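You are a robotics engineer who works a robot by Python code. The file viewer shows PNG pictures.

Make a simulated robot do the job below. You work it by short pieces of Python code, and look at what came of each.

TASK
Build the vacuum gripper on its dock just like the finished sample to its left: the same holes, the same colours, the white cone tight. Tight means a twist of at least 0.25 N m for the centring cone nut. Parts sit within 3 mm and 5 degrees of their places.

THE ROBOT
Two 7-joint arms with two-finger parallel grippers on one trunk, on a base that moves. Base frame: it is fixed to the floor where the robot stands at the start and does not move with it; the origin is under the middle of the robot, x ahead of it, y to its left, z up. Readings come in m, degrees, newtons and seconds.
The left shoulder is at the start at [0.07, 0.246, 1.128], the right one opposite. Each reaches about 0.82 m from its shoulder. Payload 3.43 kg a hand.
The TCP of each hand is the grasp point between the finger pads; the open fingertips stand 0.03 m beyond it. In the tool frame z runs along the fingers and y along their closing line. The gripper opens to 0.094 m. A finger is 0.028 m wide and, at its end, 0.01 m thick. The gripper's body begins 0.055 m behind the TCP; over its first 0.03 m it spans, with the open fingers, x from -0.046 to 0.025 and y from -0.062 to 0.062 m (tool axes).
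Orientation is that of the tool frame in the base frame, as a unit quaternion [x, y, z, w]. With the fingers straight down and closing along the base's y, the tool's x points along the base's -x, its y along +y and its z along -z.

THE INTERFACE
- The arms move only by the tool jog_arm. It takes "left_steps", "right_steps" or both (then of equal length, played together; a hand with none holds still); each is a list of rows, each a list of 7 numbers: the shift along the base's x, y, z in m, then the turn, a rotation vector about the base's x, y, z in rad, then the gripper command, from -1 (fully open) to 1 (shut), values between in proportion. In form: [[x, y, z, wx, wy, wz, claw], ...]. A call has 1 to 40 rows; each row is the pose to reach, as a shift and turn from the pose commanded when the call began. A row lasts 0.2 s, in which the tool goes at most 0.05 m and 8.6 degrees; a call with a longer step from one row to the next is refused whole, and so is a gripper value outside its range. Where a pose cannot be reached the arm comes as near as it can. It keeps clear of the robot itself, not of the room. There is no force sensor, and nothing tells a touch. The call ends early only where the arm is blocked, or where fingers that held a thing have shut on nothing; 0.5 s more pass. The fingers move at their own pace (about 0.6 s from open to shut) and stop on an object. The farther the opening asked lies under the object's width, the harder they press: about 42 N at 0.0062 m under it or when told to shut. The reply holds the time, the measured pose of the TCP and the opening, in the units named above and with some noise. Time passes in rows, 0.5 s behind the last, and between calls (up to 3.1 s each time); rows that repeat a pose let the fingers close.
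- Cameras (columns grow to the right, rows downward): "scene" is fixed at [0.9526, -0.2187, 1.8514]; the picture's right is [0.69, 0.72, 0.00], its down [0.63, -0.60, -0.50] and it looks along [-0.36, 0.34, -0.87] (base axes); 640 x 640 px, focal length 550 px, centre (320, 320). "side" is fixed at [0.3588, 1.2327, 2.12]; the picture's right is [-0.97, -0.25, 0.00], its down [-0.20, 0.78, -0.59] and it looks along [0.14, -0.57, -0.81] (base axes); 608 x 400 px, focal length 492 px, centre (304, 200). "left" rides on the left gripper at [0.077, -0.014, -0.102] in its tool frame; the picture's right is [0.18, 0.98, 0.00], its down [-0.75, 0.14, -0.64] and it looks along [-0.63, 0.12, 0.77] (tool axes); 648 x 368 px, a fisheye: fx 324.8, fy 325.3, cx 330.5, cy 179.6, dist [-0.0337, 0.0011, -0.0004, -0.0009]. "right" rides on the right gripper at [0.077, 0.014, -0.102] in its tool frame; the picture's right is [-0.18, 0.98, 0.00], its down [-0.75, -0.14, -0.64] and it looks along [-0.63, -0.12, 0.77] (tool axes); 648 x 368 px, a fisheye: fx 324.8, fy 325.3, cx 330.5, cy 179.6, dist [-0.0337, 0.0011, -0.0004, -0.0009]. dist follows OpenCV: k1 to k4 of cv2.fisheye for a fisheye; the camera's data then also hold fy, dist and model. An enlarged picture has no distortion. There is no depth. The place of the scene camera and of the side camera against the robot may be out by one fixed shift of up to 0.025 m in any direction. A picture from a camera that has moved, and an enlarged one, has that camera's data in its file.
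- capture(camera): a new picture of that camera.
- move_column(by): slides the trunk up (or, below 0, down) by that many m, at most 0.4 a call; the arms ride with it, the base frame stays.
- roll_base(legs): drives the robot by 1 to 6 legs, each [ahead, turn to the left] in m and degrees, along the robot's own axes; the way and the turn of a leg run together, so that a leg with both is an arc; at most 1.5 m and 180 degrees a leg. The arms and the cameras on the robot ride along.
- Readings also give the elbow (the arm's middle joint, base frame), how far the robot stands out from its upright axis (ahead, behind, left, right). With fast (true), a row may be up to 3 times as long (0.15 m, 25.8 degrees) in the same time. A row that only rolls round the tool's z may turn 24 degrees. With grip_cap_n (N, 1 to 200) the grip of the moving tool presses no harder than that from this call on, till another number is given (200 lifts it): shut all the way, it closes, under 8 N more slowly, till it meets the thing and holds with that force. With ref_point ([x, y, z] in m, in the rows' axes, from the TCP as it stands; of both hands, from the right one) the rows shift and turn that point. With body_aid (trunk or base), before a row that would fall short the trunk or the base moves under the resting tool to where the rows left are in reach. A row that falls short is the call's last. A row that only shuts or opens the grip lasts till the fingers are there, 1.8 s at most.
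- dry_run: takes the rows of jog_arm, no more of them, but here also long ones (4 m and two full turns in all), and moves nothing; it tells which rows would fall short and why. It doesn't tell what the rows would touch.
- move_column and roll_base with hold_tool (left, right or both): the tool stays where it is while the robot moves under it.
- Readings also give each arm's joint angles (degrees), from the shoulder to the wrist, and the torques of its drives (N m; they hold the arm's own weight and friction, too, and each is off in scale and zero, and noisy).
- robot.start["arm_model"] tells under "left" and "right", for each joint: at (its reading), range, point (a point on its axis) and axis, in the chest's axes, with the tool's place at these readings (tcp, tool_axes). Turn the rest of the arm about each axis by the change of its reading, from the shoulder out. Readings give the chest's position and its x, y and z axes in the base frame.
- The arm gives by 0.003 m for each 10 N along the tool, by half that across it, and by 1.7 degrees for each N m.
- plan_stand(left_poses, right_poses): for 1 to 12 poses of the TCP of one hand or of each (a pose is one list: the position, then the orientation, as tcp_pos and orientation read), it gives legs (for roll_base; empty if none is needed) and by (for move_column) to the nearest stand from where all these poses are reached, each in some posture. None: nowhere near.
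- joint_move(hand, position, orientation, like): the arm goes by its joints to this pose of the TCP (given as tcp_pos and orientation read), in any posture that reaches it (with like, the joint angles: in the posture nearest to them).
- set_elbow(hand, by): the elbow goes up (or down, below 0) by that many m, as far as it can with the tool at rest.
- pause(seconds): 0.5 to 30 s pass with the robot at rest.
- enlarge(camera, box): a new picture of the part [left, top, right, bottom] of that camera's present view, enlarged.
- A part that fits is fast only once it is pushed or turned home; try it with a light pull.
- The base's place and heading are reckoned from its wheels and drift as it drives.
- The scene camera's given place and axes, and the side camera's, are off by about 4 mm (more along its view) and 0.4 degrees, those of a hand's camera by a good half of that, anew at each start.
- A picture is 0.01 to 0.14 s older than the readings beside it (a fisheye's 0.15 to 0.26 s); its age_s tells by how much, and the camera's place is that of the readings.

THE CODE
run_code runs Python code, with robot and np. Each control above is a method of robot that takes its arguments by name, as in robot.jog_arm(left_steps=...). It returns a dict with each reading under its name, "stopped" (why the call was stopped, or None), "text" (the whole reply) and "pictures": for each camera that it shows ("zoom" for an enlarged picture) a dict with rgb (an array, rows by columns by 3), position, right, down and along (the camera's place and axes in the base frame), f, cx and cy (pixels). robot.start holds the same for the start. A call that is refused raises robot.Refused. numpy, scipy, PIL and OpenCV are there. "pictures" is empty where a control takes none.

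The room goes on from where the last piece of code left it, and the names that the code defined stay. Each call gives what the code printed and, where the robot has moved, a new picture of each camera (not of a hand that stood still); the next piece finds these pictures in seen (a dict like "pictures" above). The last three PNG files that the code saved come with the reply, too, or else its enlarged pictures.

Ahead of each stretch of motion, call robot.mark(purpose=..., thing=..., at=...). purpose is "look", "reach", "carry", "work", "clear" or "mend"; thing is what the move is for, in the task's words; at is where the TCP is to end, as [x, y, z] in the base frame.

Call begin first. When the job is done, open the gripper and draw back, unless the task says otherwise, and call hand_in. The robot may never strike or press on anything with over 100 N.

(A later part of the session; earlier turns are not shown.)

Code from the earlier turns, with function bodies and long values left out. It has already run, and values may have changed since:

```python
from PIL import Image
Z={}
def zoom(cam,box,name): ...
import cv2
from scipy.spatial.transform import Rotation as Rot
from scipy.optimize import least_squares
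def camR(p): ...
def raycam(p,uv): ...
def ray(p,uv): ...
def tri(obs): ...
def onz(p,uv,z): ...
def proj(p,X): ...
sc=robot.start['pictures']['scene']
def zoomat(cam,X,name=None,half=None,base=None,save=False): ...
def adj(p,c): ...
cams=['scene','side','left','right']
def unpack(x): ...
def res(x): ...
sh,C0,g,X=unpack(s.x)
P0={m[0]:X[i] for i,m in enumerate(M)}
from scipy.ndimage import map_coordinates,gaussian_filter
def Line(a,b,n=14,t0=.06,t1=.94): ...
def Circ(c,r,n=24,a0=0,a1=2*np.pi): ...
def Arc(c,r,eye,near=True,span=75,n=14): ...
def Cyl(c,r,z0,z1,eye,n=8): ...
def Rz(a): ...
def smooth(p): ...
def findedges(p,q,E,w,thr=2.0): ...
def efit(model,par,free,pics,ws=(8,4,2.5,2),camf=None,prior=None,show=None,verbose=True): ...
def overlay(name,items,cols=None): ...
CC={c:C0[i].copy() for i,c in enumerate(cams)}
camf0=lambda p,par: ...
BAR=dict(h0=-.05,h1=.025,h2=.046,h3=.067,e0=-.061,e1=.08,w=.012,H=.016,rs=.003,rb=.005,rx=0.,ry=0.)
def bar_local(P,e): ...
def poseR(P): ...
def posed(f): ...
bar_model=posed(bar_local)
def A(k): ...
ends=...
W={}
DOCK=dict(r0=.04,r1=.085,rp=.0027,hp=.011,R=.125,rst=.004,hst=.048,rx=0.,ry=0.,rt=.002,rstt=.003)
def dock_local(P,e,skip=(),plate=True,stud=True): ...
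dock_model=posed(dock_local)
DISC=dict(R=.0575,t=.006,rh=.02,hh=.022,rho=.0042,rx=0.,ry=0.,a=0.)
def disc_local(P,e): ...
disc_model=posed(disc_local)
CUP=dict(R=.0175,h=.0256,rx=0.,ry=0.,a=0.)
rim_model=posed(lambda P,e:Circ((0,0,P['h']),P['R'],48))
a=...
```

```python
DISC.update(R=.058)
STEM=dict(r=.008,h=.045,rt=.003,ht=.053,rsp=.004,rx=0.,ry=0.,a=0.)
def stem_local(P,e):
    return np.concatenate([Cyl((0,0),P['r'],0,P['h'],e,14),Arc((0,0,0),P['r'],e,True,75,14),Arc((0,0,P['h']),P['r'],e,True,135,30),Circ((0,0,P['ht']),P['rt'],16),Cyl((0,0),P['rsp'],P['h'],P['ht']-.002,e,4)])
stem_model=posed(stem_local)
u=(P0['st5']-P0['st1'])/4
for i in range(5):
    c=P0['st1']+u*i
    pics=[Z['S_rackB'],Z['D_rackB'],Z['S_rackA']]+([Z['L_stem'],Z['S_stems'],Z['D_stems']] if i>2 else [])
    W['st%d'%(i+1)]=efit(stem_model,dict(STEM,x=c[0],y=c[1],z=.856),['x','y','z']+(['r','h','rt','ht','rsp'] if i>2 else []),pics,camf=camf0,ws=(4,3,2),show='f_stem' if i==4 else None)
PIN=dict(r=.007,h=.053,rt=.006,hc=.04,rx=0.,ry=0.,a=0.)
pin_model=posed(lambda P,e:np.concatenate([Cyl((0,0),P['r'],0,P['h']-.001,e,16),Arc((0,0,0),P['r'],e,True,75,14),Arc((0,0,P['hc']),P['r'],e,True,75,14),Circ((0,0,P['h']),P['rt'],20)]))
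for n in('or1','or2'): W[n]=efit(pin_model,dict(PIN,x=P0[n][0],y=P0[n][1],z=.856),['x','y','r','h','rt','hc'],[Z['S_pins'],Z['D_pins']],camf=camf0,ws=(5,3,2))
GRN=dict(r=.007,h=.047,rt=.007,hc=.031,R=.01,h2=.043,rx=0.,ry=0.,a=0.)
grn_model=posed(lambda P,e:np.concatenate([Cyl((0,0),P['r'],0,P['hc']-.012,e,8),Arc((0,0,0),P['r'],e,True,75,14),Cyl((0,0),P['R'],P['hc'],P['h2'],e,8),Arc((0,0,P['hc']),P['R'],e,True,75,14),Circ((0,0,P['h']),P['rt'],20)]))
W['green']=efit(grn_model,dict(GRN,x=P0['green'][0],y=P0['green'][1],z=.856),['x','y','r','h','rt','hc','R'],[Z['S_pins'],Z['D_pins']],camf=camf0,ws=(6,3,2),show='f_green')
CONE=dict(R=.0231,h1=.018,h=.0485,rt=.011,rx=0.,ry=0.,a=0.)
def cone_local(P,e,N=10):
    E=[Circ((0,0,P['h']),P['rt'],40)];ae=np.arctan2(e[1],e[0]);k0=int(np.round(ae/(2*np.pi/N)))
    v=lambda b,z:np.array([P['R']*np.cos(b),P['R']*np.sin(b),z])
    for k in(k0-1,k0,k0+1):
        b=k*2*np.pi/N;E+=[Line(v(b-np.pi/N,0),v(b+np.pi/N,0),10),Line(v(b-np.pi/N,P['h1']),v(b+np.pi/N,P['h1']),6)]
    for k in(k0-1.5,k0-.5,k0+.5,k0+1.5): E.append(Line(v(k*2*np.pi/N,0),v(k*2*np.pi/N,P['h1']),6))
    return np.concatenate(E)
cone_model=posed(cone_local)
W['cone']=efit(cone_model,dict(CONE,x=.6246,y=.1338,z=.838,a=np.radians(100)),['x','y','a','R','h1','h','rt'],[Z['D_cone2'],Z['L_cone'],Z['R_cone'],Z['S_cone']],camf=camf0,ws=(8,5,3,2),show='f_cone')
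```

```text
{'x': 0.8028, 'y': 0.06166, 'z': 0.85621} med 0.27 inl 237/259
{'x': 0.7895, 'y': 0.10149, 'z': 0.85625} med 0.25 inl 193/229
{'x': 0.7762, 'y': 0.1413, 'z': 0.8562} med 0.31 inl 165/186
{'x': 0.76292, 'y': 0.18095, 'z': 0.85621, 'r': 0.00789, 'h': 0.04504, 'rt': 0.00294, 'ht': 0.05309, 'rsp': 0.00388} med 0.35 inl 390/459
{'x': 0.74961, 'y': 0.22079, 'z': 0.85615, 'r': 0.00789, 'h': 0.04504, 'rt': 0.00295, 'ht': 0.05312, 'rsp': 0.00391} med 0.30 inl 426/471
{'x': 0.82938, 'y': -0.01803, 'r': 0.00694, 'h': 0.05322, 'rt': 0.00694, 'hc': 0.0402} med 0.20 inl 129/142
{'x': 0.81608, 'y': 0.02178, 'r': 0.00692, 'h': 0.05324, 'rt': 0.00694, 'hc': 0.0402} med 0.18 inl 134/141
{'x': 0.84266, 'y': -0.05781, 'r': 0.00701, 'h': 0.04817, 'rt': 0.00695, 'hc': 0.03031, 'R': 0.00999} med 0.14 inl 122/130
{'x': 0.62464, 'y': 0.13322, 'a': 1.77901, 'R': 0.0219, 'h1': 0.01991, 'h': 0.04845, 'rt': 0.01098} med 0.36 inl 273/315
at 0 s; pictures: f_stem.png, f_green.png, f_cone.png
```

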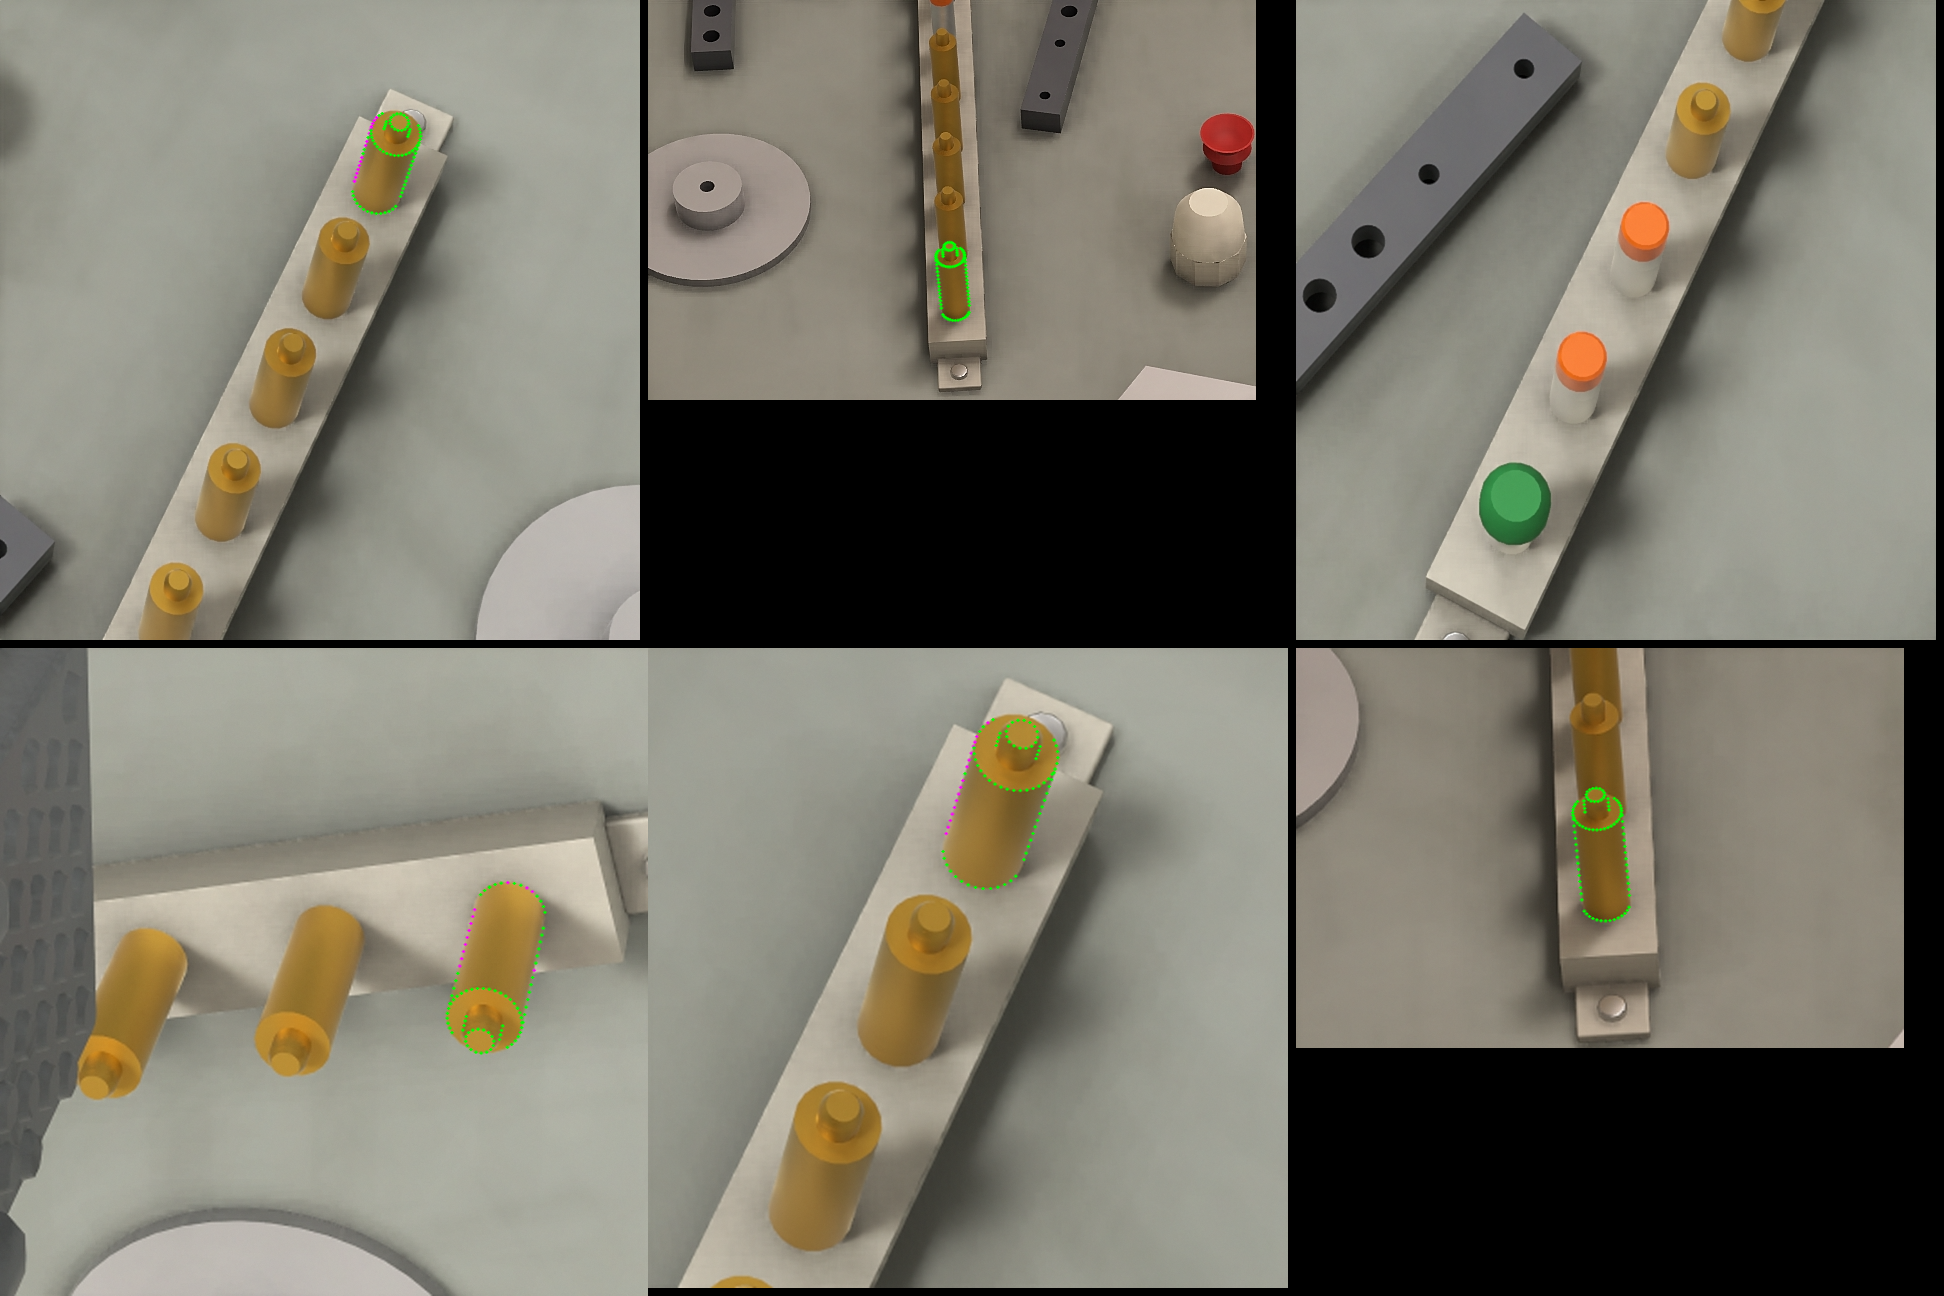

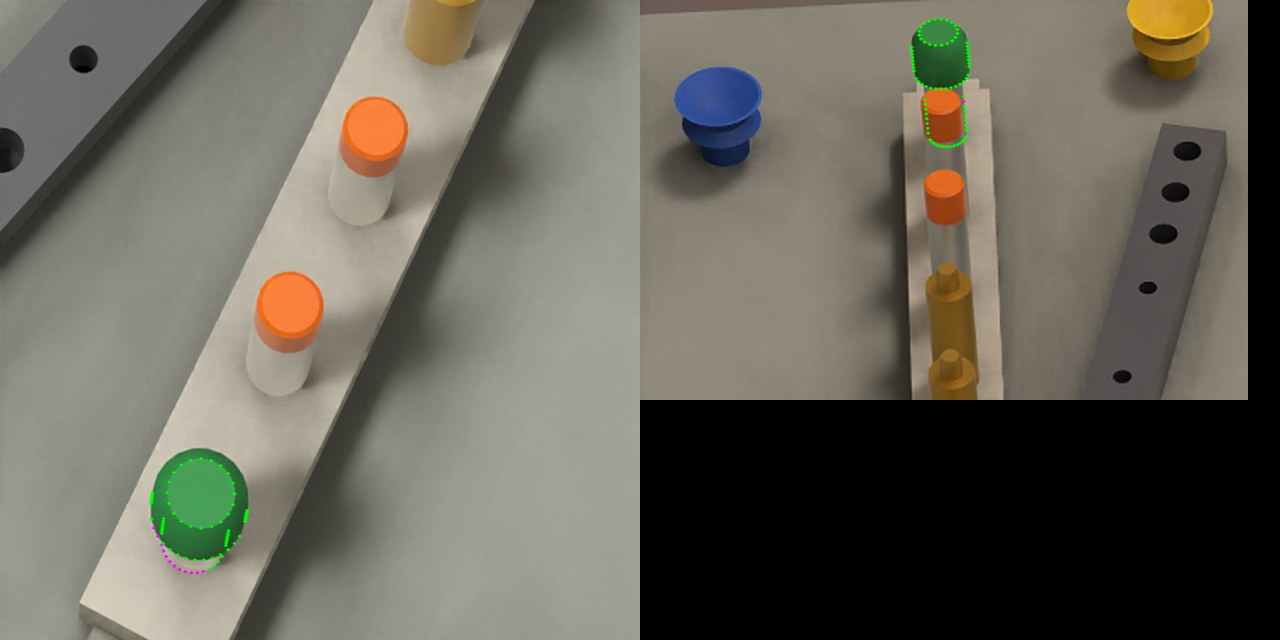

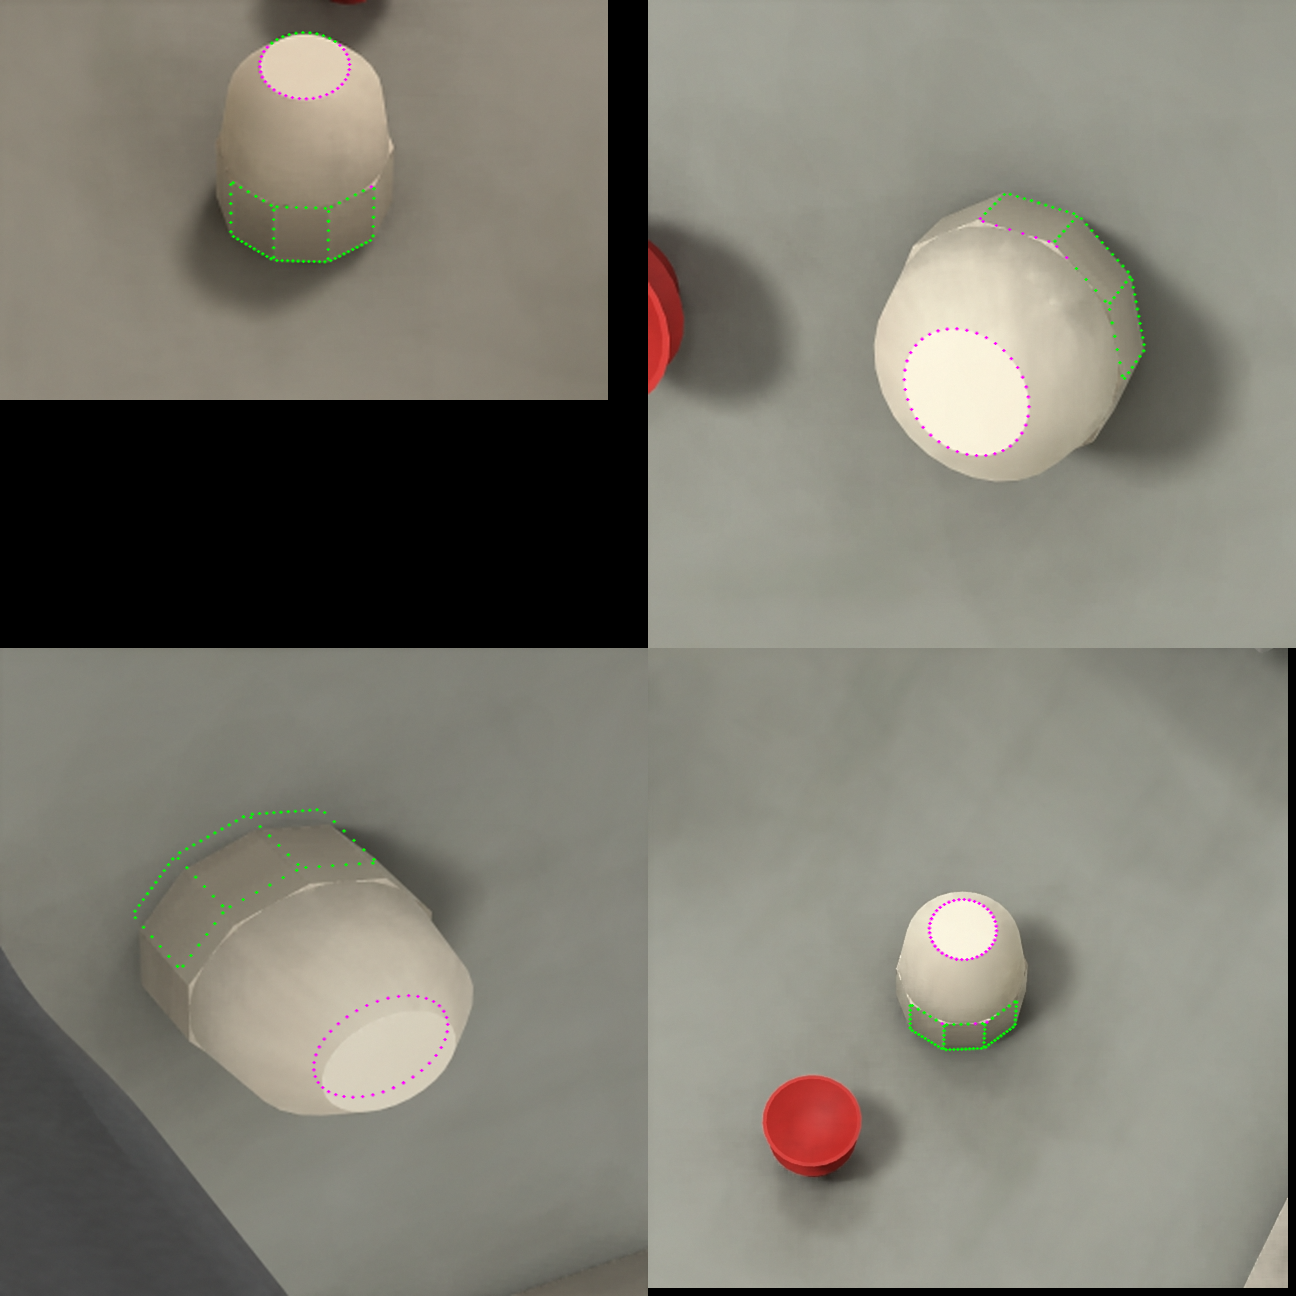

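```python
ZT=.838
PIN.update(h=.054,rt=.006);GRN.update(h=.048,hc=.03,h2=.04);CONE.update(R=.022,h1=.02,h=.048);STEM.update(r=.00795,rsp=.00395)
pin_model=posed(lambda P,e:np.concatenate([Cyl((0,0),P['r'],0,P['h']-.001,e,16),Arc((0,0,0),P['r'],e,True,75,14),Arc((0,0,P['hc']),P['r'],e,True,75,14),Arc((0,0,P['h']-.001),P['r'],e,True,130,20)]))
CUP.update(R=.016,h=.026,Rb=.015,hb=.015,rn=.0095)
def cup_local(P,e):
    E=[Circ((0,0,P['h']),P['R'],48)];el=np.degrees(np.arctan2(np.hypot(e[0],e[1]),e[2]))
    if el>15:E.append(Arc((0,0,P['hb']),P['Rb'],e,True,70,20))
    if el>30:E.append(Arc((0,0,0),P['rn'],e,True,50,10))
    return np.concatenate(E)
def cup_local(P,e,_f=cup_local): return _f(P,e)
cup_model=posed(cup_local)
r=efit(cup_model,dict(W['red2'],**CUP),['x','y','Rb','hb','rn'],[Z['S_red2'],Z['D_red2']],camf=camf0,ws=(6,3,2))
r=efit(cup_model,dict(CUP,x=.358,y=.7221,z=.969),['x','y','Rb','hb','rn'],[Z['S_scup']],camf=camf0,ws=(8,5,3,2),show='f_cup')
CUP.update(Rb=r['Rb'],hb=r['hb'],rn=r['rn'])
MOD={};DEF={}
for n in W:
    MOD[n],DEF[n],z={'B':(bar_model,BAR,ZT+.016)}.get(n[0]) or ((dock_model,DOCK,ZT+.07) if n=='dock' else (disc_model,DISC,ZT) if n=='disc' else (cone_model,CONE,ZT) if n=='cone' else (stem_model,STEM,ZT+.018) if n[:2]=='st' else (pin_model,PIN,ZT+.018) if n[:2]=='or' else (grn_model,GRN,ZT+.018) if n=='green' else (cup_model,CUP,ZT))
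    W[n]=dict(DEF[n],**{k:W[n][k] for k in 'xya'},z=z) if 'a' not in DEF[n] else {**DEF[n],**{k:W[n][k] for k in 'xya'},'z':z}
PICS={n:[Z['S_'+n],Z['D_'+n]] for n in W if 'S_'+n in Z}
for n in('or1','or2','green'):PICS[n]=[Z['S_pins'],Z['D_pins']]
for i in range(1,6):PICS['st%d'%i]=[Z['S_rackB'],Z['D_rackB']]
for n in('sb1','sb2','sy','sr1','sr2'):
    W[n]=dict(CUP,x=P0[n][0],y=P0[n][1],z=.969);MOD[n]=cup_model;PICS[n]=[zoomat('scene',P0[n]),zoomat('side',P0[n])]
names=list(W)
for it in range(2):
    ob={n:[findedges(p,camf0(p,0),MOD[n](W[n],camf0(p,0)['position']),3-it) for p in PICS[n]] for n in names}
    eyes={c:camf0(dict(robot.start['pictures'][c],cam=c),0)['position'] for c in cams[:2]}
    def res(x):
        c={'scene':x[:6],'side':x[6:12]};r=[]
        for i,n in enumerate(names):
            P=dict(W[n],x=x[14+3*i],y=x[15+3*i],a=x[16+3*i])
            if n=='dock':P['z']=x[12];r.append([(P[k]-W[n][k])*1e5 for k in'xya'])
            if n in('sb1','sb2','sy','sr1','sr2'):P['z']=x[13]
            r.append([(P['a']-W[n]['a'])*10])
            for p,(e,nn,ok) in zip(PICS[n],ob[n]):
                q=adj(p,c[p['cam']]);r.append((((proj(q,MOD[n](P,eyes[p['cam']])[:,0])-e)*nn).sum(1))[ok])
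        return np.concatenate(r)
    s=least_squares(res,np.r_[CC['scene'],CC['side'],W['dock']['z'],W['sy']['z'],[W[n][k] for n in names for k in'xya']],loss='cauchy',f_scale=.5,x_scale=1e-3,max_nfev=8)
    CC['scene'],CC['side']=s.x[:6],s.x[6:12];W['dock']['z']=s.x[12]
    for n in('sb1','sb2','sy','sr1','sr2'):W[n]['z']=s.x[13]
    for i,n in enumerate(names):W[n].update(zip('xya',s.x[14+3*i:17+3*i]))
    print(s.x[:14],np.median(np.abs(s.fun)))
for n in names:print(n,np.array([W[n][k] for k in'xyz']),round(np.degrees(W[n]['a']),2))
Z['S_scone']=zoomat('scene',(.4652,.7574,.97),half=40);Z['D_scone']=zoomat('side',(.4652,.7574,.97),half=45)
sd_=efit(posed(lambda P,e:Arc((0,0,P['t']),P['R'],e,True,120,60)),dict(DISC,x=.4652,y=.7574,z=.924),['x','y','z'],[Z['S_scone'],Z['D_scone']],camf=camf0)
sc_=efit(posed(lambda P,e:Circ((0,0,P['h']),P['rt'],40)),dict(CONE,x=.4652,y=.7574,z=.946),['x','y','z'],[Z['S_scone'],Z['D_scone']],camf=camf0)
for n in('sb1','sb2','sy','sr1','sr2'):
    d=np.array([W[n]['x']-sd_['x'],W[n]['y']-sd_['y']]);print(n,np.hypot(*d).round(4),np.degrees(np.arctan2(d[1],d[0])).round(1)%360)
```

```text
{'x': 0.73277, 'y': 0.57377, 'Rb': 0.01434, 'hb': 0.01367, 'rn': 0.00899} med 0.22 inl 154/155
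{'x': 0.35777, 'y': 0.72232, 'Rb': 0.01434, 'hb': 0.01385, 'rn': 0.00899} med 0.18 inl 78/78
[-0.0001  0.0039 -0.0106 -0.004  -0.0054 -0.0066 -0.0001  0.0084 -0.008   0.0018 -0.0001 -0.0009  0.908   0.9694] 0.13287294268300442
[-0.0002  0.0038 -0.0107 -0.004  -0.0054 -0.0067  0.      0.0084 -0.0081  0.0018 -0.0001 -0.0011  0.908   0.9694] 0.11867303223108966
B1 [ 0.5919 -0.1643  0.854 ] 29.26
B2 [ 0.7507 -0.0006  0.854 ] -85.97
B3 [ 0.9807 -0.0229  0.854 ] 108.3
B4 [0.7455 0.4578 0.854 ] -72.87
B5 [0.8572 0.4162 0.854 ] -81.78
dock [0.5505 0.3757 0.908 ] 54.45
disc [0.9159 0.169  0.838 ] -0.61
blue1 [ 0.5571 -0.0287  0.838 ] -2.57
red1 [0.6321 0.0574 0.838 ] -2.71
yellow [ 0.7789 -0.1337  0.838 ] 0.84
blue2 [ 0.9269 -0.048   0.838 ] -0.15
red2 [0.7331 0.5742 0.838 ] -4.19
st1 [0.803  0.0614 0.856 ] -0.11
st2 [0.7897 0.1013 0.856 ] -0.08
st3 [0.7764 0.1411 0.856 ] -0.06
st4 [0.7631 0.181  0.856 ] -0.03
st5 [0.7498 0.2208 0.856 ] -0.06
or1 [ 0.8295 -0.0183  0.856 ] -0.0
or2 [0.8162 0.0216 0.856 ] 0.0
green [ 0.8428 -0.0581  0.856 ] -3.18
cone [0.6248 0.1333 0.838 ] 101.75
sb1 [0.4663 0.6014 0.9694] -3.51
sb2 [0.5938 0.7176 0.9694] -1.03
sy [0.5563 0.8861 0.9694] 0.18
sr1 [0.3718 0.8847 0.9694] -2.1
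sr2 [0.3578 0.7226 0.9694] -4.42
{'x': 0.46502, 'y': 0.75843, 'z': 0.9242} med 0.09 inl 120/120
{'x': 0.46503, 'y': 0.7584, 'z': 0.94637} med 0.06 inl 78/79
sb1 0.1571 270.5
sb2 0.135 342.4
sy 0.157 54.4
sr1 0.157 126.4
sr2 0.113 198.5
at 0 s; pictures: f_cup.png
```

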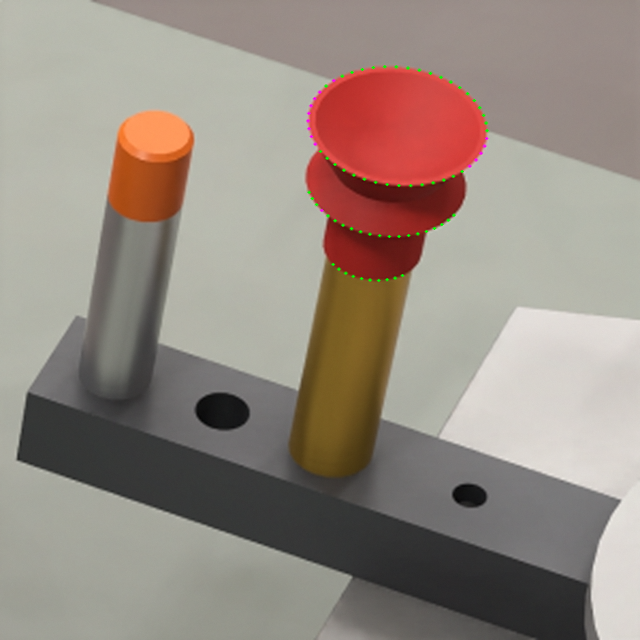

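```python
def XYZ(n): return np.array([W[n][k] for k in'xyz'])
def pnp(items,c0,ws=(10,5,3,2),show=None,verbose=True,prior=None):
    # items: (picture, [names or edge functions]); solves the correction of one camera
    pics=[]
    for p,ns in items: p['_ns']=ns;pics.append(p)
    ks=['c%d'%i for i in range(6)]
    model=lambda P,eye,p:np.concatenate([n(eye) if callable(n) else MOD[n](W[n],eye) for n in p['_ns']])
    r=efit(model,dict(zip(ks,c0)),ks,pics,ws=ws,camf=lambda p,P:adj(p,np.array([P[k] for k in ks])),show=show,verbose=verbose,prior=prior or {k:(c0[i],.005 if i<3 else .01) for i,k in enumerate(ks)})
    return np.array([r[k] for k in ks])
it=[(zoomat('left',XYZ(n),half=h),[n]) for n,h in[('dock',80),('B5',55),('B2',55),('disc',55),('cone',55),('red2',55)]]
CC['left']=pnp(it,CC['left'])
it=[(zoomat('right',XYZ(n),half=h),[n]) for n,h in[('B1',55),('cone',55),('B5',45)]]+[(Z['r_dock'],['dock'])]
CC['right']=pnp(it,CC['right'],ws=(12,8,5,3,2))
tl=np.array(robot.start['left_tcp_pos']);tr=np.array(robot.start['right_tcp_pos'])
a=[zoomat('scene',tl+[0,0,.02],'S_lh',half=54),zoomat('side',tl+[0,0,.02],'D_lh',half=45),zoomat('scene',tr+[0,0,.02],'S_rh',half=56)]
overlay('m1',[(p,None) for p in a])
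a=[zoomat('left',tl+[0,s*.05,-.012],'L_f%d'%(s>0),half=54) for s in(-1,1)]+[zoomat('right',tr+[0,s*.05,-.012],'R_f%d'%(s>0),half=54) for s in(-1,1)]
overlay('m2',[(p,None) for p in a])
```

```text
{'c0': -0.00158, 'c1': -0.0021, 'c2': -0.00074, 'c3': -0.0015, 'c4': -0.00115, 'c5': -0.00298} med 0.14 inl 1055/1084
{'c0': -0.00233, 'c1': 2e-05, 'c2': -0.002, 'c3': 0.00123, 'c4': -0.00197, 'c5': -0.00644} med 0.18 inl 874/884
at 0 s; pictures: m1.png, m2.png
```

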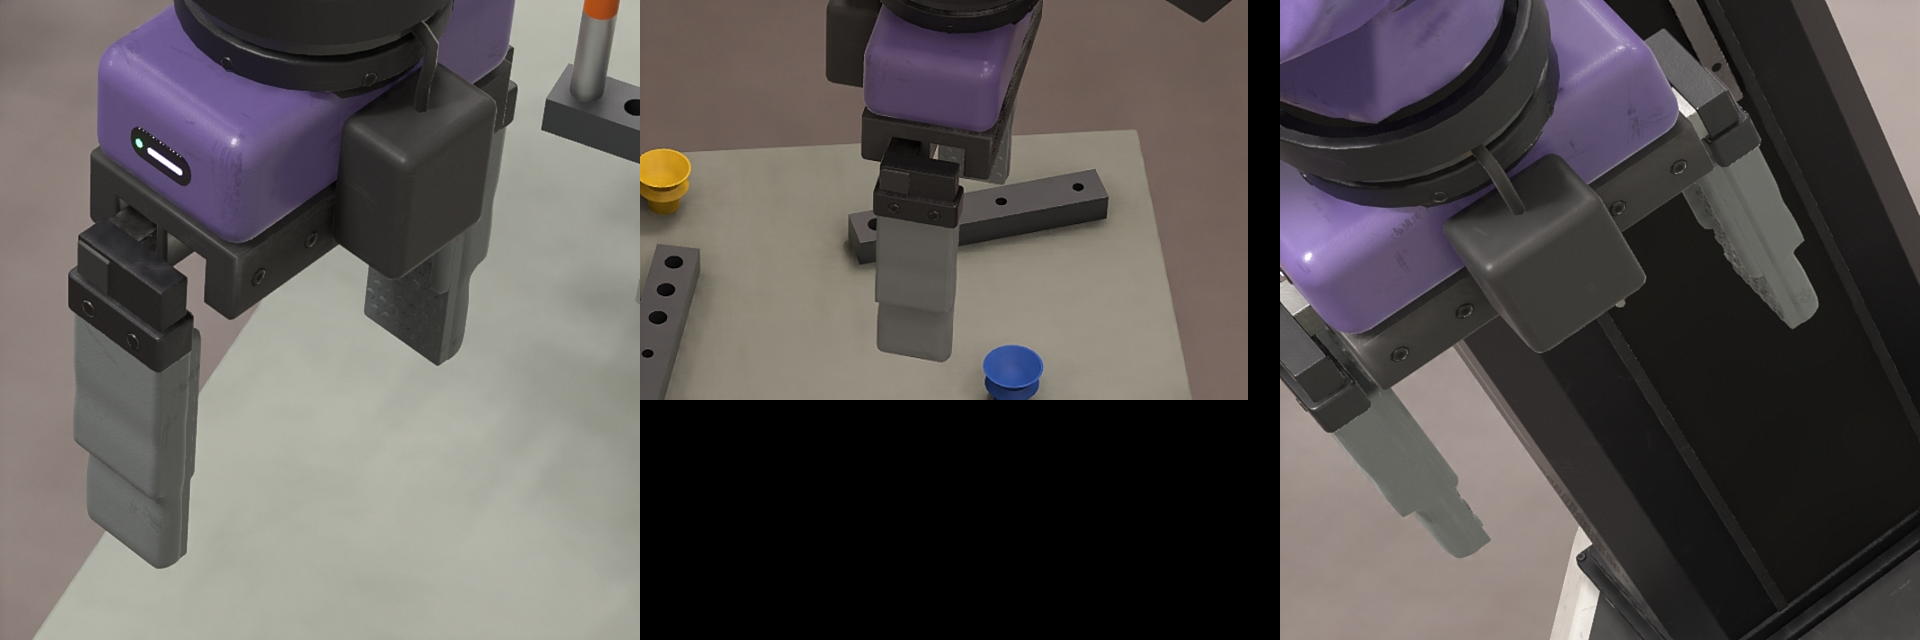

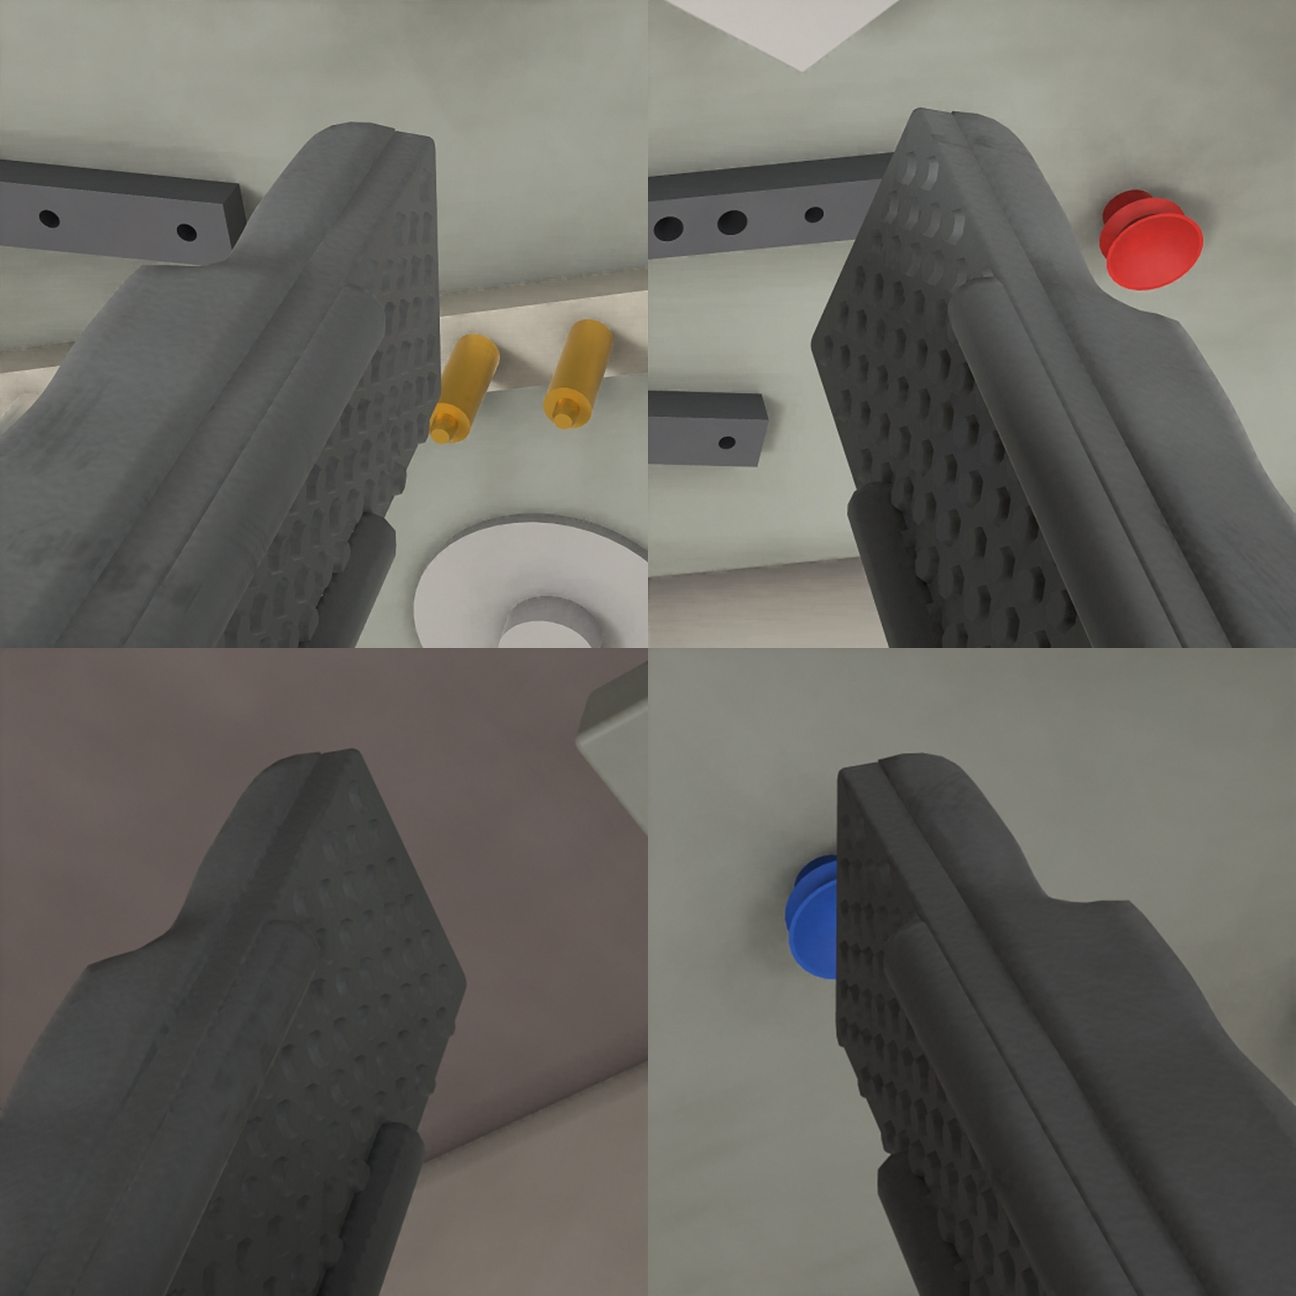

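```python
RD=np.diag([-1.,1,-1])
def Ryaw(y): return Rz(np.radians(y))@RD
def T4(Rm,t): T=np.eye(4);T[:3,:3]=Rm;T[:3,3]=t;return T
AM=robot.start['arm_model']
def fk(h,q,full=False):
    m=AM[h];T=np.eye(4);pts=[];ax=[]
    for i in range(7):
        a=np.array(m['axis'][i]);a=a/np.linalg.norm(a);p=np.array(m['point'][i]);Rm=Rot.from_rotvec(a*np.radians(q[i]-m['at'][i])).as_matrix()
        pts.append(T[:3,:3]@p+T[:3,3]);ax.append(T[:3,:3]@a);T=T@T4(Rm,p-Rm@p)
    T=T@T4(np.array(m['tool_axes']).T,m['tcp'])
    return (T,np.array(pts),np.array(ax)) if full else T
DC=XYZ('dock');DA=W['dock']['a']
def armdir(i): a=DA+i*2*np.pi/5;return np.array([np.cos(a),np.sin(a),0])
def hole(i,r,z=.016): return DC+armdir(i)*r+[0,0,z]
stand=(.146,.176,51.)
Ts=T4(Rz(np.radians(stand[2])),[stand[0],stand[1],0])
sh=(Ts@[.07,-.246,1.128,1])[:3];print(sh)
tg={n:XYZ(n)*[1,1,0]+[0,0,.87 if W[n]['z']<.855 else .9] for n in names[:21] if n!='dock'}
tg.update({'h%d_%d'%(i,r*1000):hole(i,r,.06) for i,r in[(0,.157),(1,.157),(1,.113),(2,.113),(2,.157),(3,.157),(3,.113),(4,.135),(0,0)]})
for n,X in tg.items():
    d=X+[0,0,.19]-sh;print(n,round(np.linalg.norm(d),3),round(np.degrees(np.arctan2(d[1],d[0]))-stand[2]))
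def emu(poses):
    rows=[]
    for X,y in poses:
        p=(np.linalg.inv(Ts)@np.r_[X,1])[:3];rows.append(list(p-tr)+[0,0,np.radians(y-stand[2]),-1])
    return robot.dry_run(right_steps=rows)
print(emu([(tg['B3']+[0,0,.1],-70),(tg['B3'],-70)]))
for k,h,t in(('L_f0','left',tl),('L_f1','left',tl),('R_f0','right',tr),('R_f1','right',tr)):
    s=1 if k[-1]=='1' else -1
    print(k,proj(Z[k],np.array([t+RD@[x,s*.047,.03] for x in(.014,-.014)])).round(1).tolist())
```

```text
[0.3812 0.0756 1.128 ]
B1 0.326 -100
B2 0.383 -63
B3 0.611 -60
B4 0.532 -5
B5 0.589 -15
disc 0.547 -41
blue1 0.216 -82
red1 0.261 -55
yellow 0.455 -79
blue2 0.564 -64
red2 0.614 4
st1 0.424 -53
st2 0.411 -47
st3 0.402 -42
st4 0.398 -36
st5 0.398 -29
or1 0.46 -63
or2 0.44 -58
green 0.482 -67
cone 0.259 -38
h0_157 0.502 8
h1_157 0.434 29
h1_113 0.405 24
h2_113 0.273 26
h2_157 0.253 34
h3_157 0.225 -11
h3_113 0.255 -3
h4_135 0.396 -10
h0_0 0.346 10
{'stopped': None, 'text': 'every row is in reach', 'every row is in reach': '', 'pictures': {}}
L_f0 [[443.1, 112.4], [448.8, 381.3]]
L_f1 [[274.8, 80.2], [165.4, 328.0]]
R_f0 [[376.8, 80.4], [487.2, 324.7]]
R_f1 [[202.9, 106.0], [199.0, 375.7]]
at 0 s; pictures: scene, side
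```

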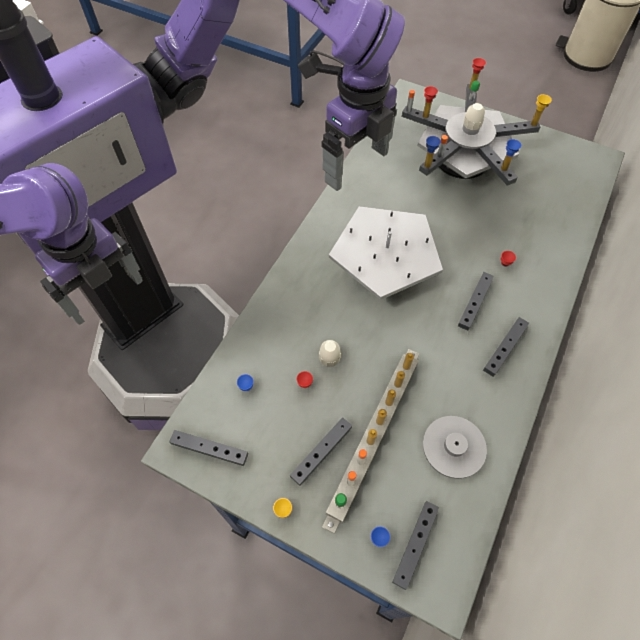

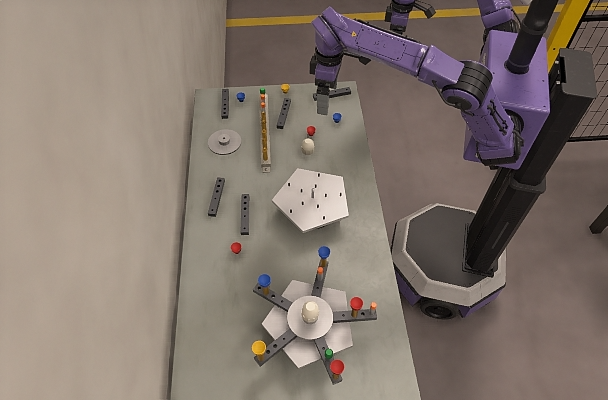

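```python
for n in ['B1','B5','red2','blue1','red1','cone','h3_157','h2_157','h2_113','h1_157','h0_157','h0_0']:
    X=tg[n]
    for y in (60,0,-70,-150):
        r=emu([(X+[0,0,.1],y),(X,y)]);print(n,y,r['text'][:260])
```

```text
B1 60 right hand would fall short: row 1, 2 (row 1: joint 1, 4, 7 at its end (1 is at the shoulder); short by 0.408 m and 7.0 degrees; another posture of the arm reaches the last pose; with body_aid the robot looks for a place from which the rows are in reach)
B1 0 right hand would fall short: row 1, 2 (row 1: joint 4 at its end (1 is at the shoulder); short by 0.398 m and 33.0 degrees; another posture of the arm reaches the last pose; with body_aid the robot looks for a place from which the rows are in reach)
B1 -70 right hand would fall short: row 1, 2 (row 1: joint 4 at its end (1 is at the shoulder); short by 0.398 m and 81.0 degrees; another posture of the arm reaches the last pose; with body_aid the robot looks for a place from which the rows are in reach)
B1 -150 right hand would fall short: row 1, 2 (row 1: joint 4 at its end (1 is at the shoulder); short by 0.4 m and 134.0 degrees; another posture of the arm reaches the last pose; with body_aid the robot looks for a place from which the rows are in reach)
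B5 60 right hand would fall short: row 1, 2 (row 1: joint 7 at its end (1 is at the shoulder); short by 0.253 m and 6.0 degrees; another posture of the arm reaches the last pose; with body_aid the robot looks for a place from which the rows are in reach)
B5 0 every row is in reach
B5 -70 every row is in reach
B5 -150 every row is in reach
red2 60 right hand would fall short: row 1, 2 (row 1: joint 7 at its end (1 is at the shoulder); short by 0.156 m and 4.0 degrees; another posture of the arm reaches the last pose; with body_aid the robot looks for a place from which the rows are in reach)
red2 0 every row is in reach
red2 -70 every row is in reach
red2 -150 every row is in reach
blue1 60 right hand would fall short: row 1, 2 (row 1: joint 4 at its end (1 is at the shoulder); short by 0.282 m and 5.0 degrees; the last pose is in reach with the trunk moved by 0.1 m; with body_aid the robot looks for a place from which the rows are in reach)
blue1 0 right hand would fall short: row 1, 2 (row 1: joint 4 at its end (1 is at the shoulder); short by 0.282 m and 31.0 degrees; the last pose is in reach with the trunk moved by 0.1 m; with body_aid the robot looks for a place from which the rows are in reach)
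blue1 -70 right hand would fall short: row 1, 2 (row 1: joint 4 at its end (1 is at the shoulder); short by 0.283 m and 73.0 degrees; the last pose is in reach with the trunk moved by 0.1 m; with body_aid the robot looks for a place from which the rows are in reach)
blue1 -150 right hand would fall short: row 1, 2 (row 1: joint 4 at its end (1 is at the shoulder); short by 0.284 m and 121.0 degrees; the last pose is in reach with the trunk moved by 0.1 m; with body_aid the robot looks for a place from which the rows are in reach)
red1 60 right hand would fall short: row 1, 2 (row 1: joint 1, 7 at its end (1 is at the shoulder); short by 0.223 m and 5.0 degrees; another posture of the arm reaches the last pose; with body_aid the robot looks for a place from which the rows are in reach)
red1 0 right hand would fall short: row 1, 2 (row 1: joint 4 at its end (1 is at the shoulder); short by 0.156 m and 19.0 degrees; another posture of the arm reaches the last pose; with body_aid the robot looks for a place from which the rows are in reach)
red1 -70 right hand would fall short: row 1, 2 (row 1: joint 4 at its end (1 is at the shoulder); short by 0.161 m and 47.0 degrees; another posture of the arm reaches the last pose; with body_aid the robot looks for a place from which the rows are in reach)
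red1 -150 right hand would fall short: row 1, 2 (row 1: joint 4 at its end (1 is at the shoulder); short by 0.159 m and 78.0 degrees; another posture of the arm reaches the last pose; with body_aid the robot looks for a place from which the rows are in reach)
cone 60 right hand would fall short: row 1, 2 (row 1: joint 1, 7 at its end (1 is at the shoulder); short by 0.152 m and 4.0 degrees; another posture of the arm reaches the last pose; with body_aid the robot looks for a place from which the rows are in reach)
cone 0 right hand would fall short: row 2 (row 2: joint 4 at its end (1 is at the shoulder); short by 0.087 m and 0.0 degrees; another posture of the arm reaches the last pose; with body_aid the robot looks for a place from which the rows are in reach)
cone -70 right hand would fall short: row 1, 2 (row 1: joint 4 at its end (1 is at the shoulder); short by 0.038 m and 13.0 degrees; another posture of the arm reaches the last pose; with body_aid the robot looks for a place from which the rows are in reach)
cone -150 right hand would fall short: row 2 (row 2: joint 4 at its end (1 is at the shoulder); short by 0.087 m and 0.0 degrees; another posture of the arm reaches the last pose; with body_aid the robot looks for a place from which the rows are in reach)
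h3_157 60 right hand would fall short: row 1, 2 (row 1: joint 1, 7 at its end (1 is at the shoulder); short by 0.031 m and 2.0 degrees; the last pose is in reach with the trunk moved by -0.1 m; with body_aid the robot looks for a place from which the rows are in reach)
h3_157 0 right hand would fall short: row 2 (row 2: joint 4 at its end (1 is at the shoulder); short by 0.089 m and 0.0 degrees; the last pose is in reach with the trunk moved by -0.1 m; with body_aid the robot looks for a place from which the rows are in reach)
h3_157 -70 right hand would fall short: row 2 (row 2: joint 4 at its end (1 is at the shoulder); short by 0.089 m and 0.0 degrees; the last pose is in reach with the trunk moved by -0.1 m; with body_aid the robot looks for a place from which the rows are in reach)
h3_157 -150 right hand would fall short: row 2 (row 2: joint 4 at its end (1 is at the shoulder); short by 0.088 m and 0.0 degrees; the last pose is in reach with the trunk moved by -0.1 m; with body_aid the robot looks for a place from which the rows are in reach)
h2_157 60 every row is in reach
h2_157 0 every row is in reach
h2_157 -70 every row is in reach
h2_157 -150 every row is in reach
h2_113 60 every row is in reach
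h2_113 0 every row is in reach
h2_113 -70 every row is in reach
h2_113 -150 every row is in reach
h1_157 60 every row is in reach
h1_157 0 every row is in reach
h1_157 -70 every row is in reach
h1_157 -150 every row is in reach
h0_157 60 right hand would fall short: row 1, 2 (row 1: joint 7 at its end (1 is at the shoulder); short by 0.057 m and 3.0 degrees; another posture of the arm reaches the last pose; with body_aid the robot looks for a place from which the rows are in reach)
h0_157 0 every row is in reach
h0_157 -70 every row is in reach
h0_157 -150 every row is in reach
h0_0 60 every row is in reach
h0_0 0 every row is in reach
h0_0 -70 every row is in reach
h0_0 -150 every row is in reach
at 0 s; pictures: scene, side
```

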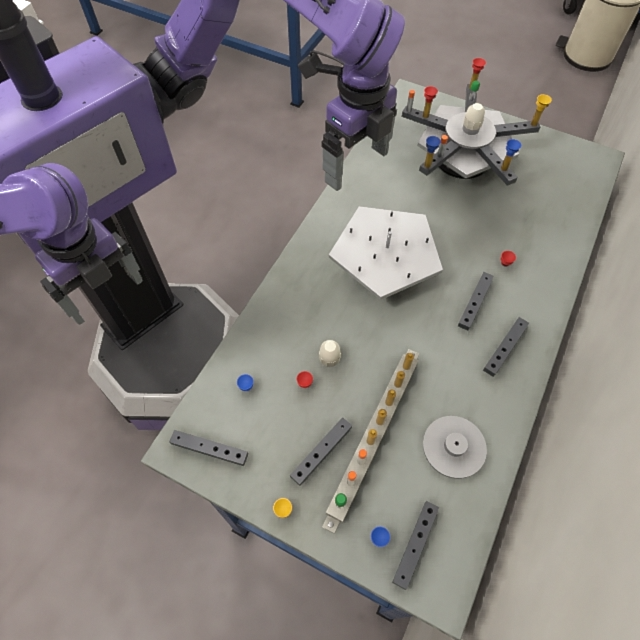

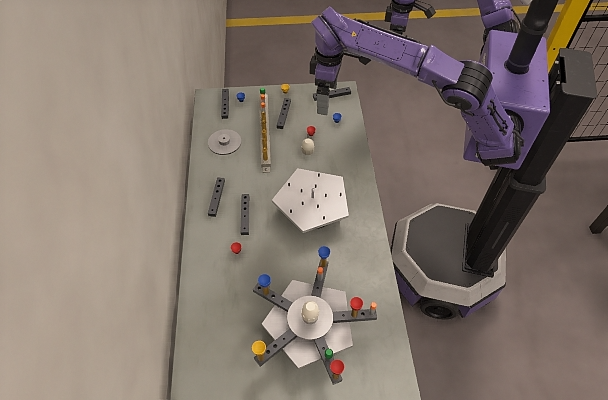

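```python
q=np.array(AM['right']['at'])
for e in (2,10,20,30,45,60,120,130,144):
    q[3]=e;_,pts,_=fk('right',q,True);print(e,round(np.linalg.norm(pts[5]-pts[1]),3),end='; ')
def camT(p):
    U,_,Vt=np.linalg.svd(camR(p));return T4(U@Vt,p['position'])
def repT(r,h='right'): return T4(Rot.from_quat(r[h+'_orientation']).as_matrix(),r[h+'_tcp_pos'])
inv=np.linalg.inv
def v2T(v): return T4(Rot.from_rotvec(v[3:6]).as_matrix(),v[:3])
def T2v(T): return np.r_[T[:3,3],Rot.from_matrix(T[:3,:3]).as_rotvec()]
def withT(p,T):
    q=dict(p);q['position']=T[:3,3];q['right'],q['down'],q['along']=T[:3,:3].T;return q
HE0=inv(repT(robot.start))@camT(robot.start['pictures']['right']);print(HE0)
print(robot.start['right_orientation'],robot.start['right_tcp_pos'])
fob=[(Z['R_f0'],-1,1,(358,99)),(Z['R_f0'],-1,-1,(468,335)),(Z['R_f1'],1,1,(190,120)),(Z['R_f1'],1,-1,(189,395))]
def fres(HE,hw): return np.concatenate([(proj(withT(p,HE),np.array([sx*hw,sy*.047,.03]))[0]-uv)/2. for p,sy,sx,uv in fob])
s=least_squares(lambda x:np.r_[fres(HE0@v2T(x),x[6]),x[:3]/.002,x[3:6]/.003,(x[6]-.014)/.001],np.r_[np.zeros(6),.014],x_scale=1e-3)
HE=HE0@v2T(s.x);print(s.x,s.fun[:8]);print(HE)
Tc=camT(adj(robot.start['pictures']['right'],CC['right']));Tt=Tc@inv(HE);print(Tt[:3,3],tr,np.degrees(Rot.from_matrix(Tt[:3,:3]@RD.T).as_rotvec()))
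for stand in [(.108,.2,40.)]:
    Ts=T4(Rz(np.radians(stand[2])),[stand[0],stand[1],0]);print(Ts@[.07,-.246,1.128,1],Ts@np.r_[tr,1])
    for y in(29.3,-150.7):
        print(emu([(np.array([.62,.12,1.05]),(40+y)/2),(tg['B1']+[0,0,.08],y),(tg['B1'],y),(tg['B1']+[0,0,.08],y),(np.array([.68,.12,1.]),y+12),(hole(0,.075,.06),y+25)])['text'])
```

```text
2 0.625; 10 0.627; 20 0.625; 30 0.618; 45 0.599; 60 0.571; 120 0.366; 130 0.32; 144 0.253; [[-0.1846 -0.7539 -0.6305  0.0767]
 [ 0.9828 -0.1421 -0.1178  0.0149]
 [-0.0008 -0.6414  0.7672 -0.1016]
 [ 0.      0.      0.      1.    ]]
[0.0, 1.0, 0.0, 0.0] [0.4021, -0.1359, 1.1463]
[ 0.0015 -0.0016  0.0011  0.0003 -0.0003 -0.0019  0.0139] [-0.4033 -1.3984  0.6354  1.9603  0.3869  1.4127 -0.5426 -2.0585]
[[-0.1834 -0.7545 -0.6302  0.0769]
 [ 0.983  -0.1403 -0.1181  0.0165]
 [ 0.0007 -0.6412  0.7674 -0.0997]
 [ 0.      0.      0.      1.    ]]
[ 0.4001 -0.1378  1.1463] [ 0.4021 -0.1359  1.1463] [ 0.1494 -0.147  -0.4391]
[0.3197 0.0565 1.128  1.    ] [0.5034 0.3544 1.1463 1.    ]
right hand would fall short: row 1, 2, 3, 4, 5, 6 (row 1: joint 1, 7 at its end (1 is at the shoulder); short by 0.09 m and 2.0 degrees; another posture of the arm reaches the last pose; with body_aid the robot looks for a place from which the rows are in reach)
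right hand would fall short: row 3 (row 3: joint 2 at its end (1 is at the shoulder); short by 0.077 m and 0.0 degrees; another posture of the arm reaches the last pose; with body_aid the robot looks for a place from which the rows are in reach)
at 0 s; pictures: scene, side
```

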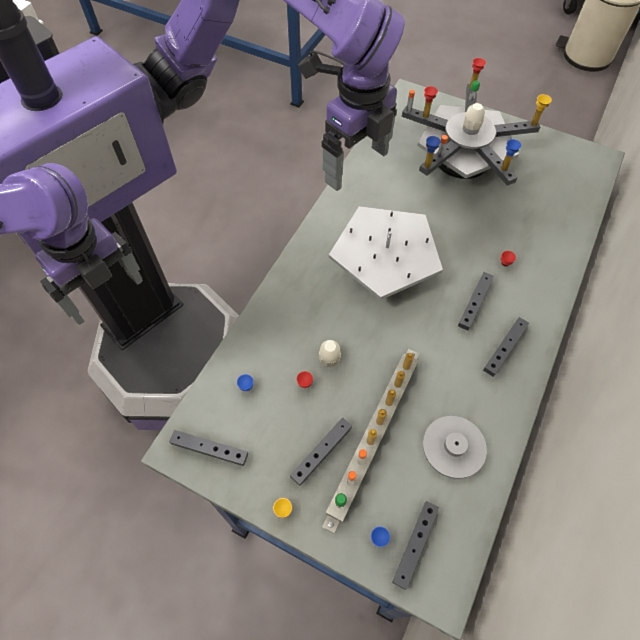

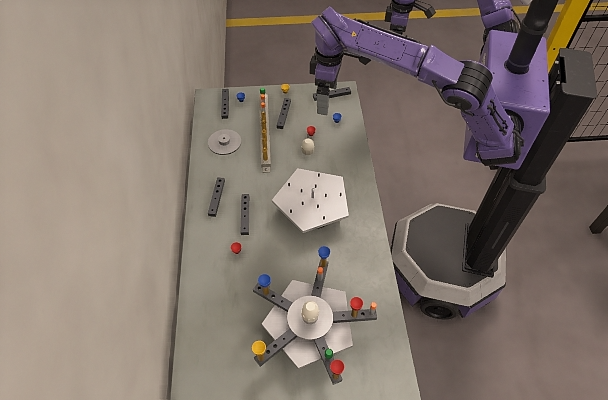

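```python
for hd in(30.,25.,20.):
    c=np.array([.32,.056,0])-Rz(np.radians(hd))@[.07,-.246,0];stand=(c[0],c[1],hd);Ts=T4(Rz(np.radians(hd)),c);h=(Ts@np.r_[tr,1])[:3];print(stand,h)
    y=-150.7
    print(emu([(np.array([.66,.12,1.05]),(hd+y)/2),(tg['B1']+[0,0,.08],y),(tg['B1'],y),(tg['B1']+[0,0,.08],y),(np.array([.68,.12,1.]),y+12),(hole(0,.075,.06),y+25),(tg['B2']+[0,0,.1],-86),(tg['B2'],-86),(tg['B2']+[0,0,.1],-86),(np.array([.62,.25,1.02]),-130),(hole(2,.075,.06),-161)])['text'])
    c=np.array([.29,.04,0])-Rz(np.radians(hd))@[.07,-.246,0];stand=(c[0],c[1],hd);Ts=T4(Rz(np.radians(hd)),c)
    print(emu([(hole(2,.157,.12),-60),(hole(2,.157,.07),-60),(hole(2,.157,.14),-60),(np.array([.58,.22,1.05]),-80),(np.array([.6,.05,1.]),-90),(tg['blue1']+[0,0,.06],-100),(tg['blue1'],-100),(tg['blue1']+[0,0,.06],-100),(tg['yellow'],-100)])['text'])
o,d=ray(A('s_robot'),(256,262));print('chest low corner',[ (o+d*(y-o[1])/d[1]).round(3) for y in(.15,.175)])
o,d=ray(A('s_robot'),(210,104));print('chest top corner',[ (o+d*(y-o[1])/d[1]).round(3) for y in(.15,.175)])
print(tri([(A('s_robot'),(256,262)),(A('d_robot'),(438,186))]))
print('legs',[onz(adj(sc,CC['scene']),uv,0).round(2) for uv in[(241,533),(388,616),(297,104)]])
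```

```text
(np.float64(0.13637822173508932), np.float64(0.2340422493309719), 30.0) [0.5526 0.3174 1.1463]
every row is in reach
every row is in reach
(np.float64(0.15259436251922243), np.float64(0.2493684372891669), 25.0) [0.5745 0.2961 1.1463]
every row is in reach
every row is in reach
(np.float64(0.1700845612868719), np.float64(0.2632229746805367), 20.0) [0.5944 0.273  1.1463]
every row is in reach
every row is in reach
chest low corner [array([0.137, 0.15 , 0.96 ]), array([0.081, 0.175, 0.9  ])]
chest top corner [array([0.149, 0.15 , 1.23 ]), array([0.094, 0.175, 1.188])]
(array([0.1284, 0.1514, 0.9551]), array([3.356, 3.356]))
legs [array([ 0.59, -0.21,  0.  ]), array([ 1.07, -0.05,  0.  ]), array([-0.74,  1.28,  0.  ])]
at 0 s; pictures: scene, side
```

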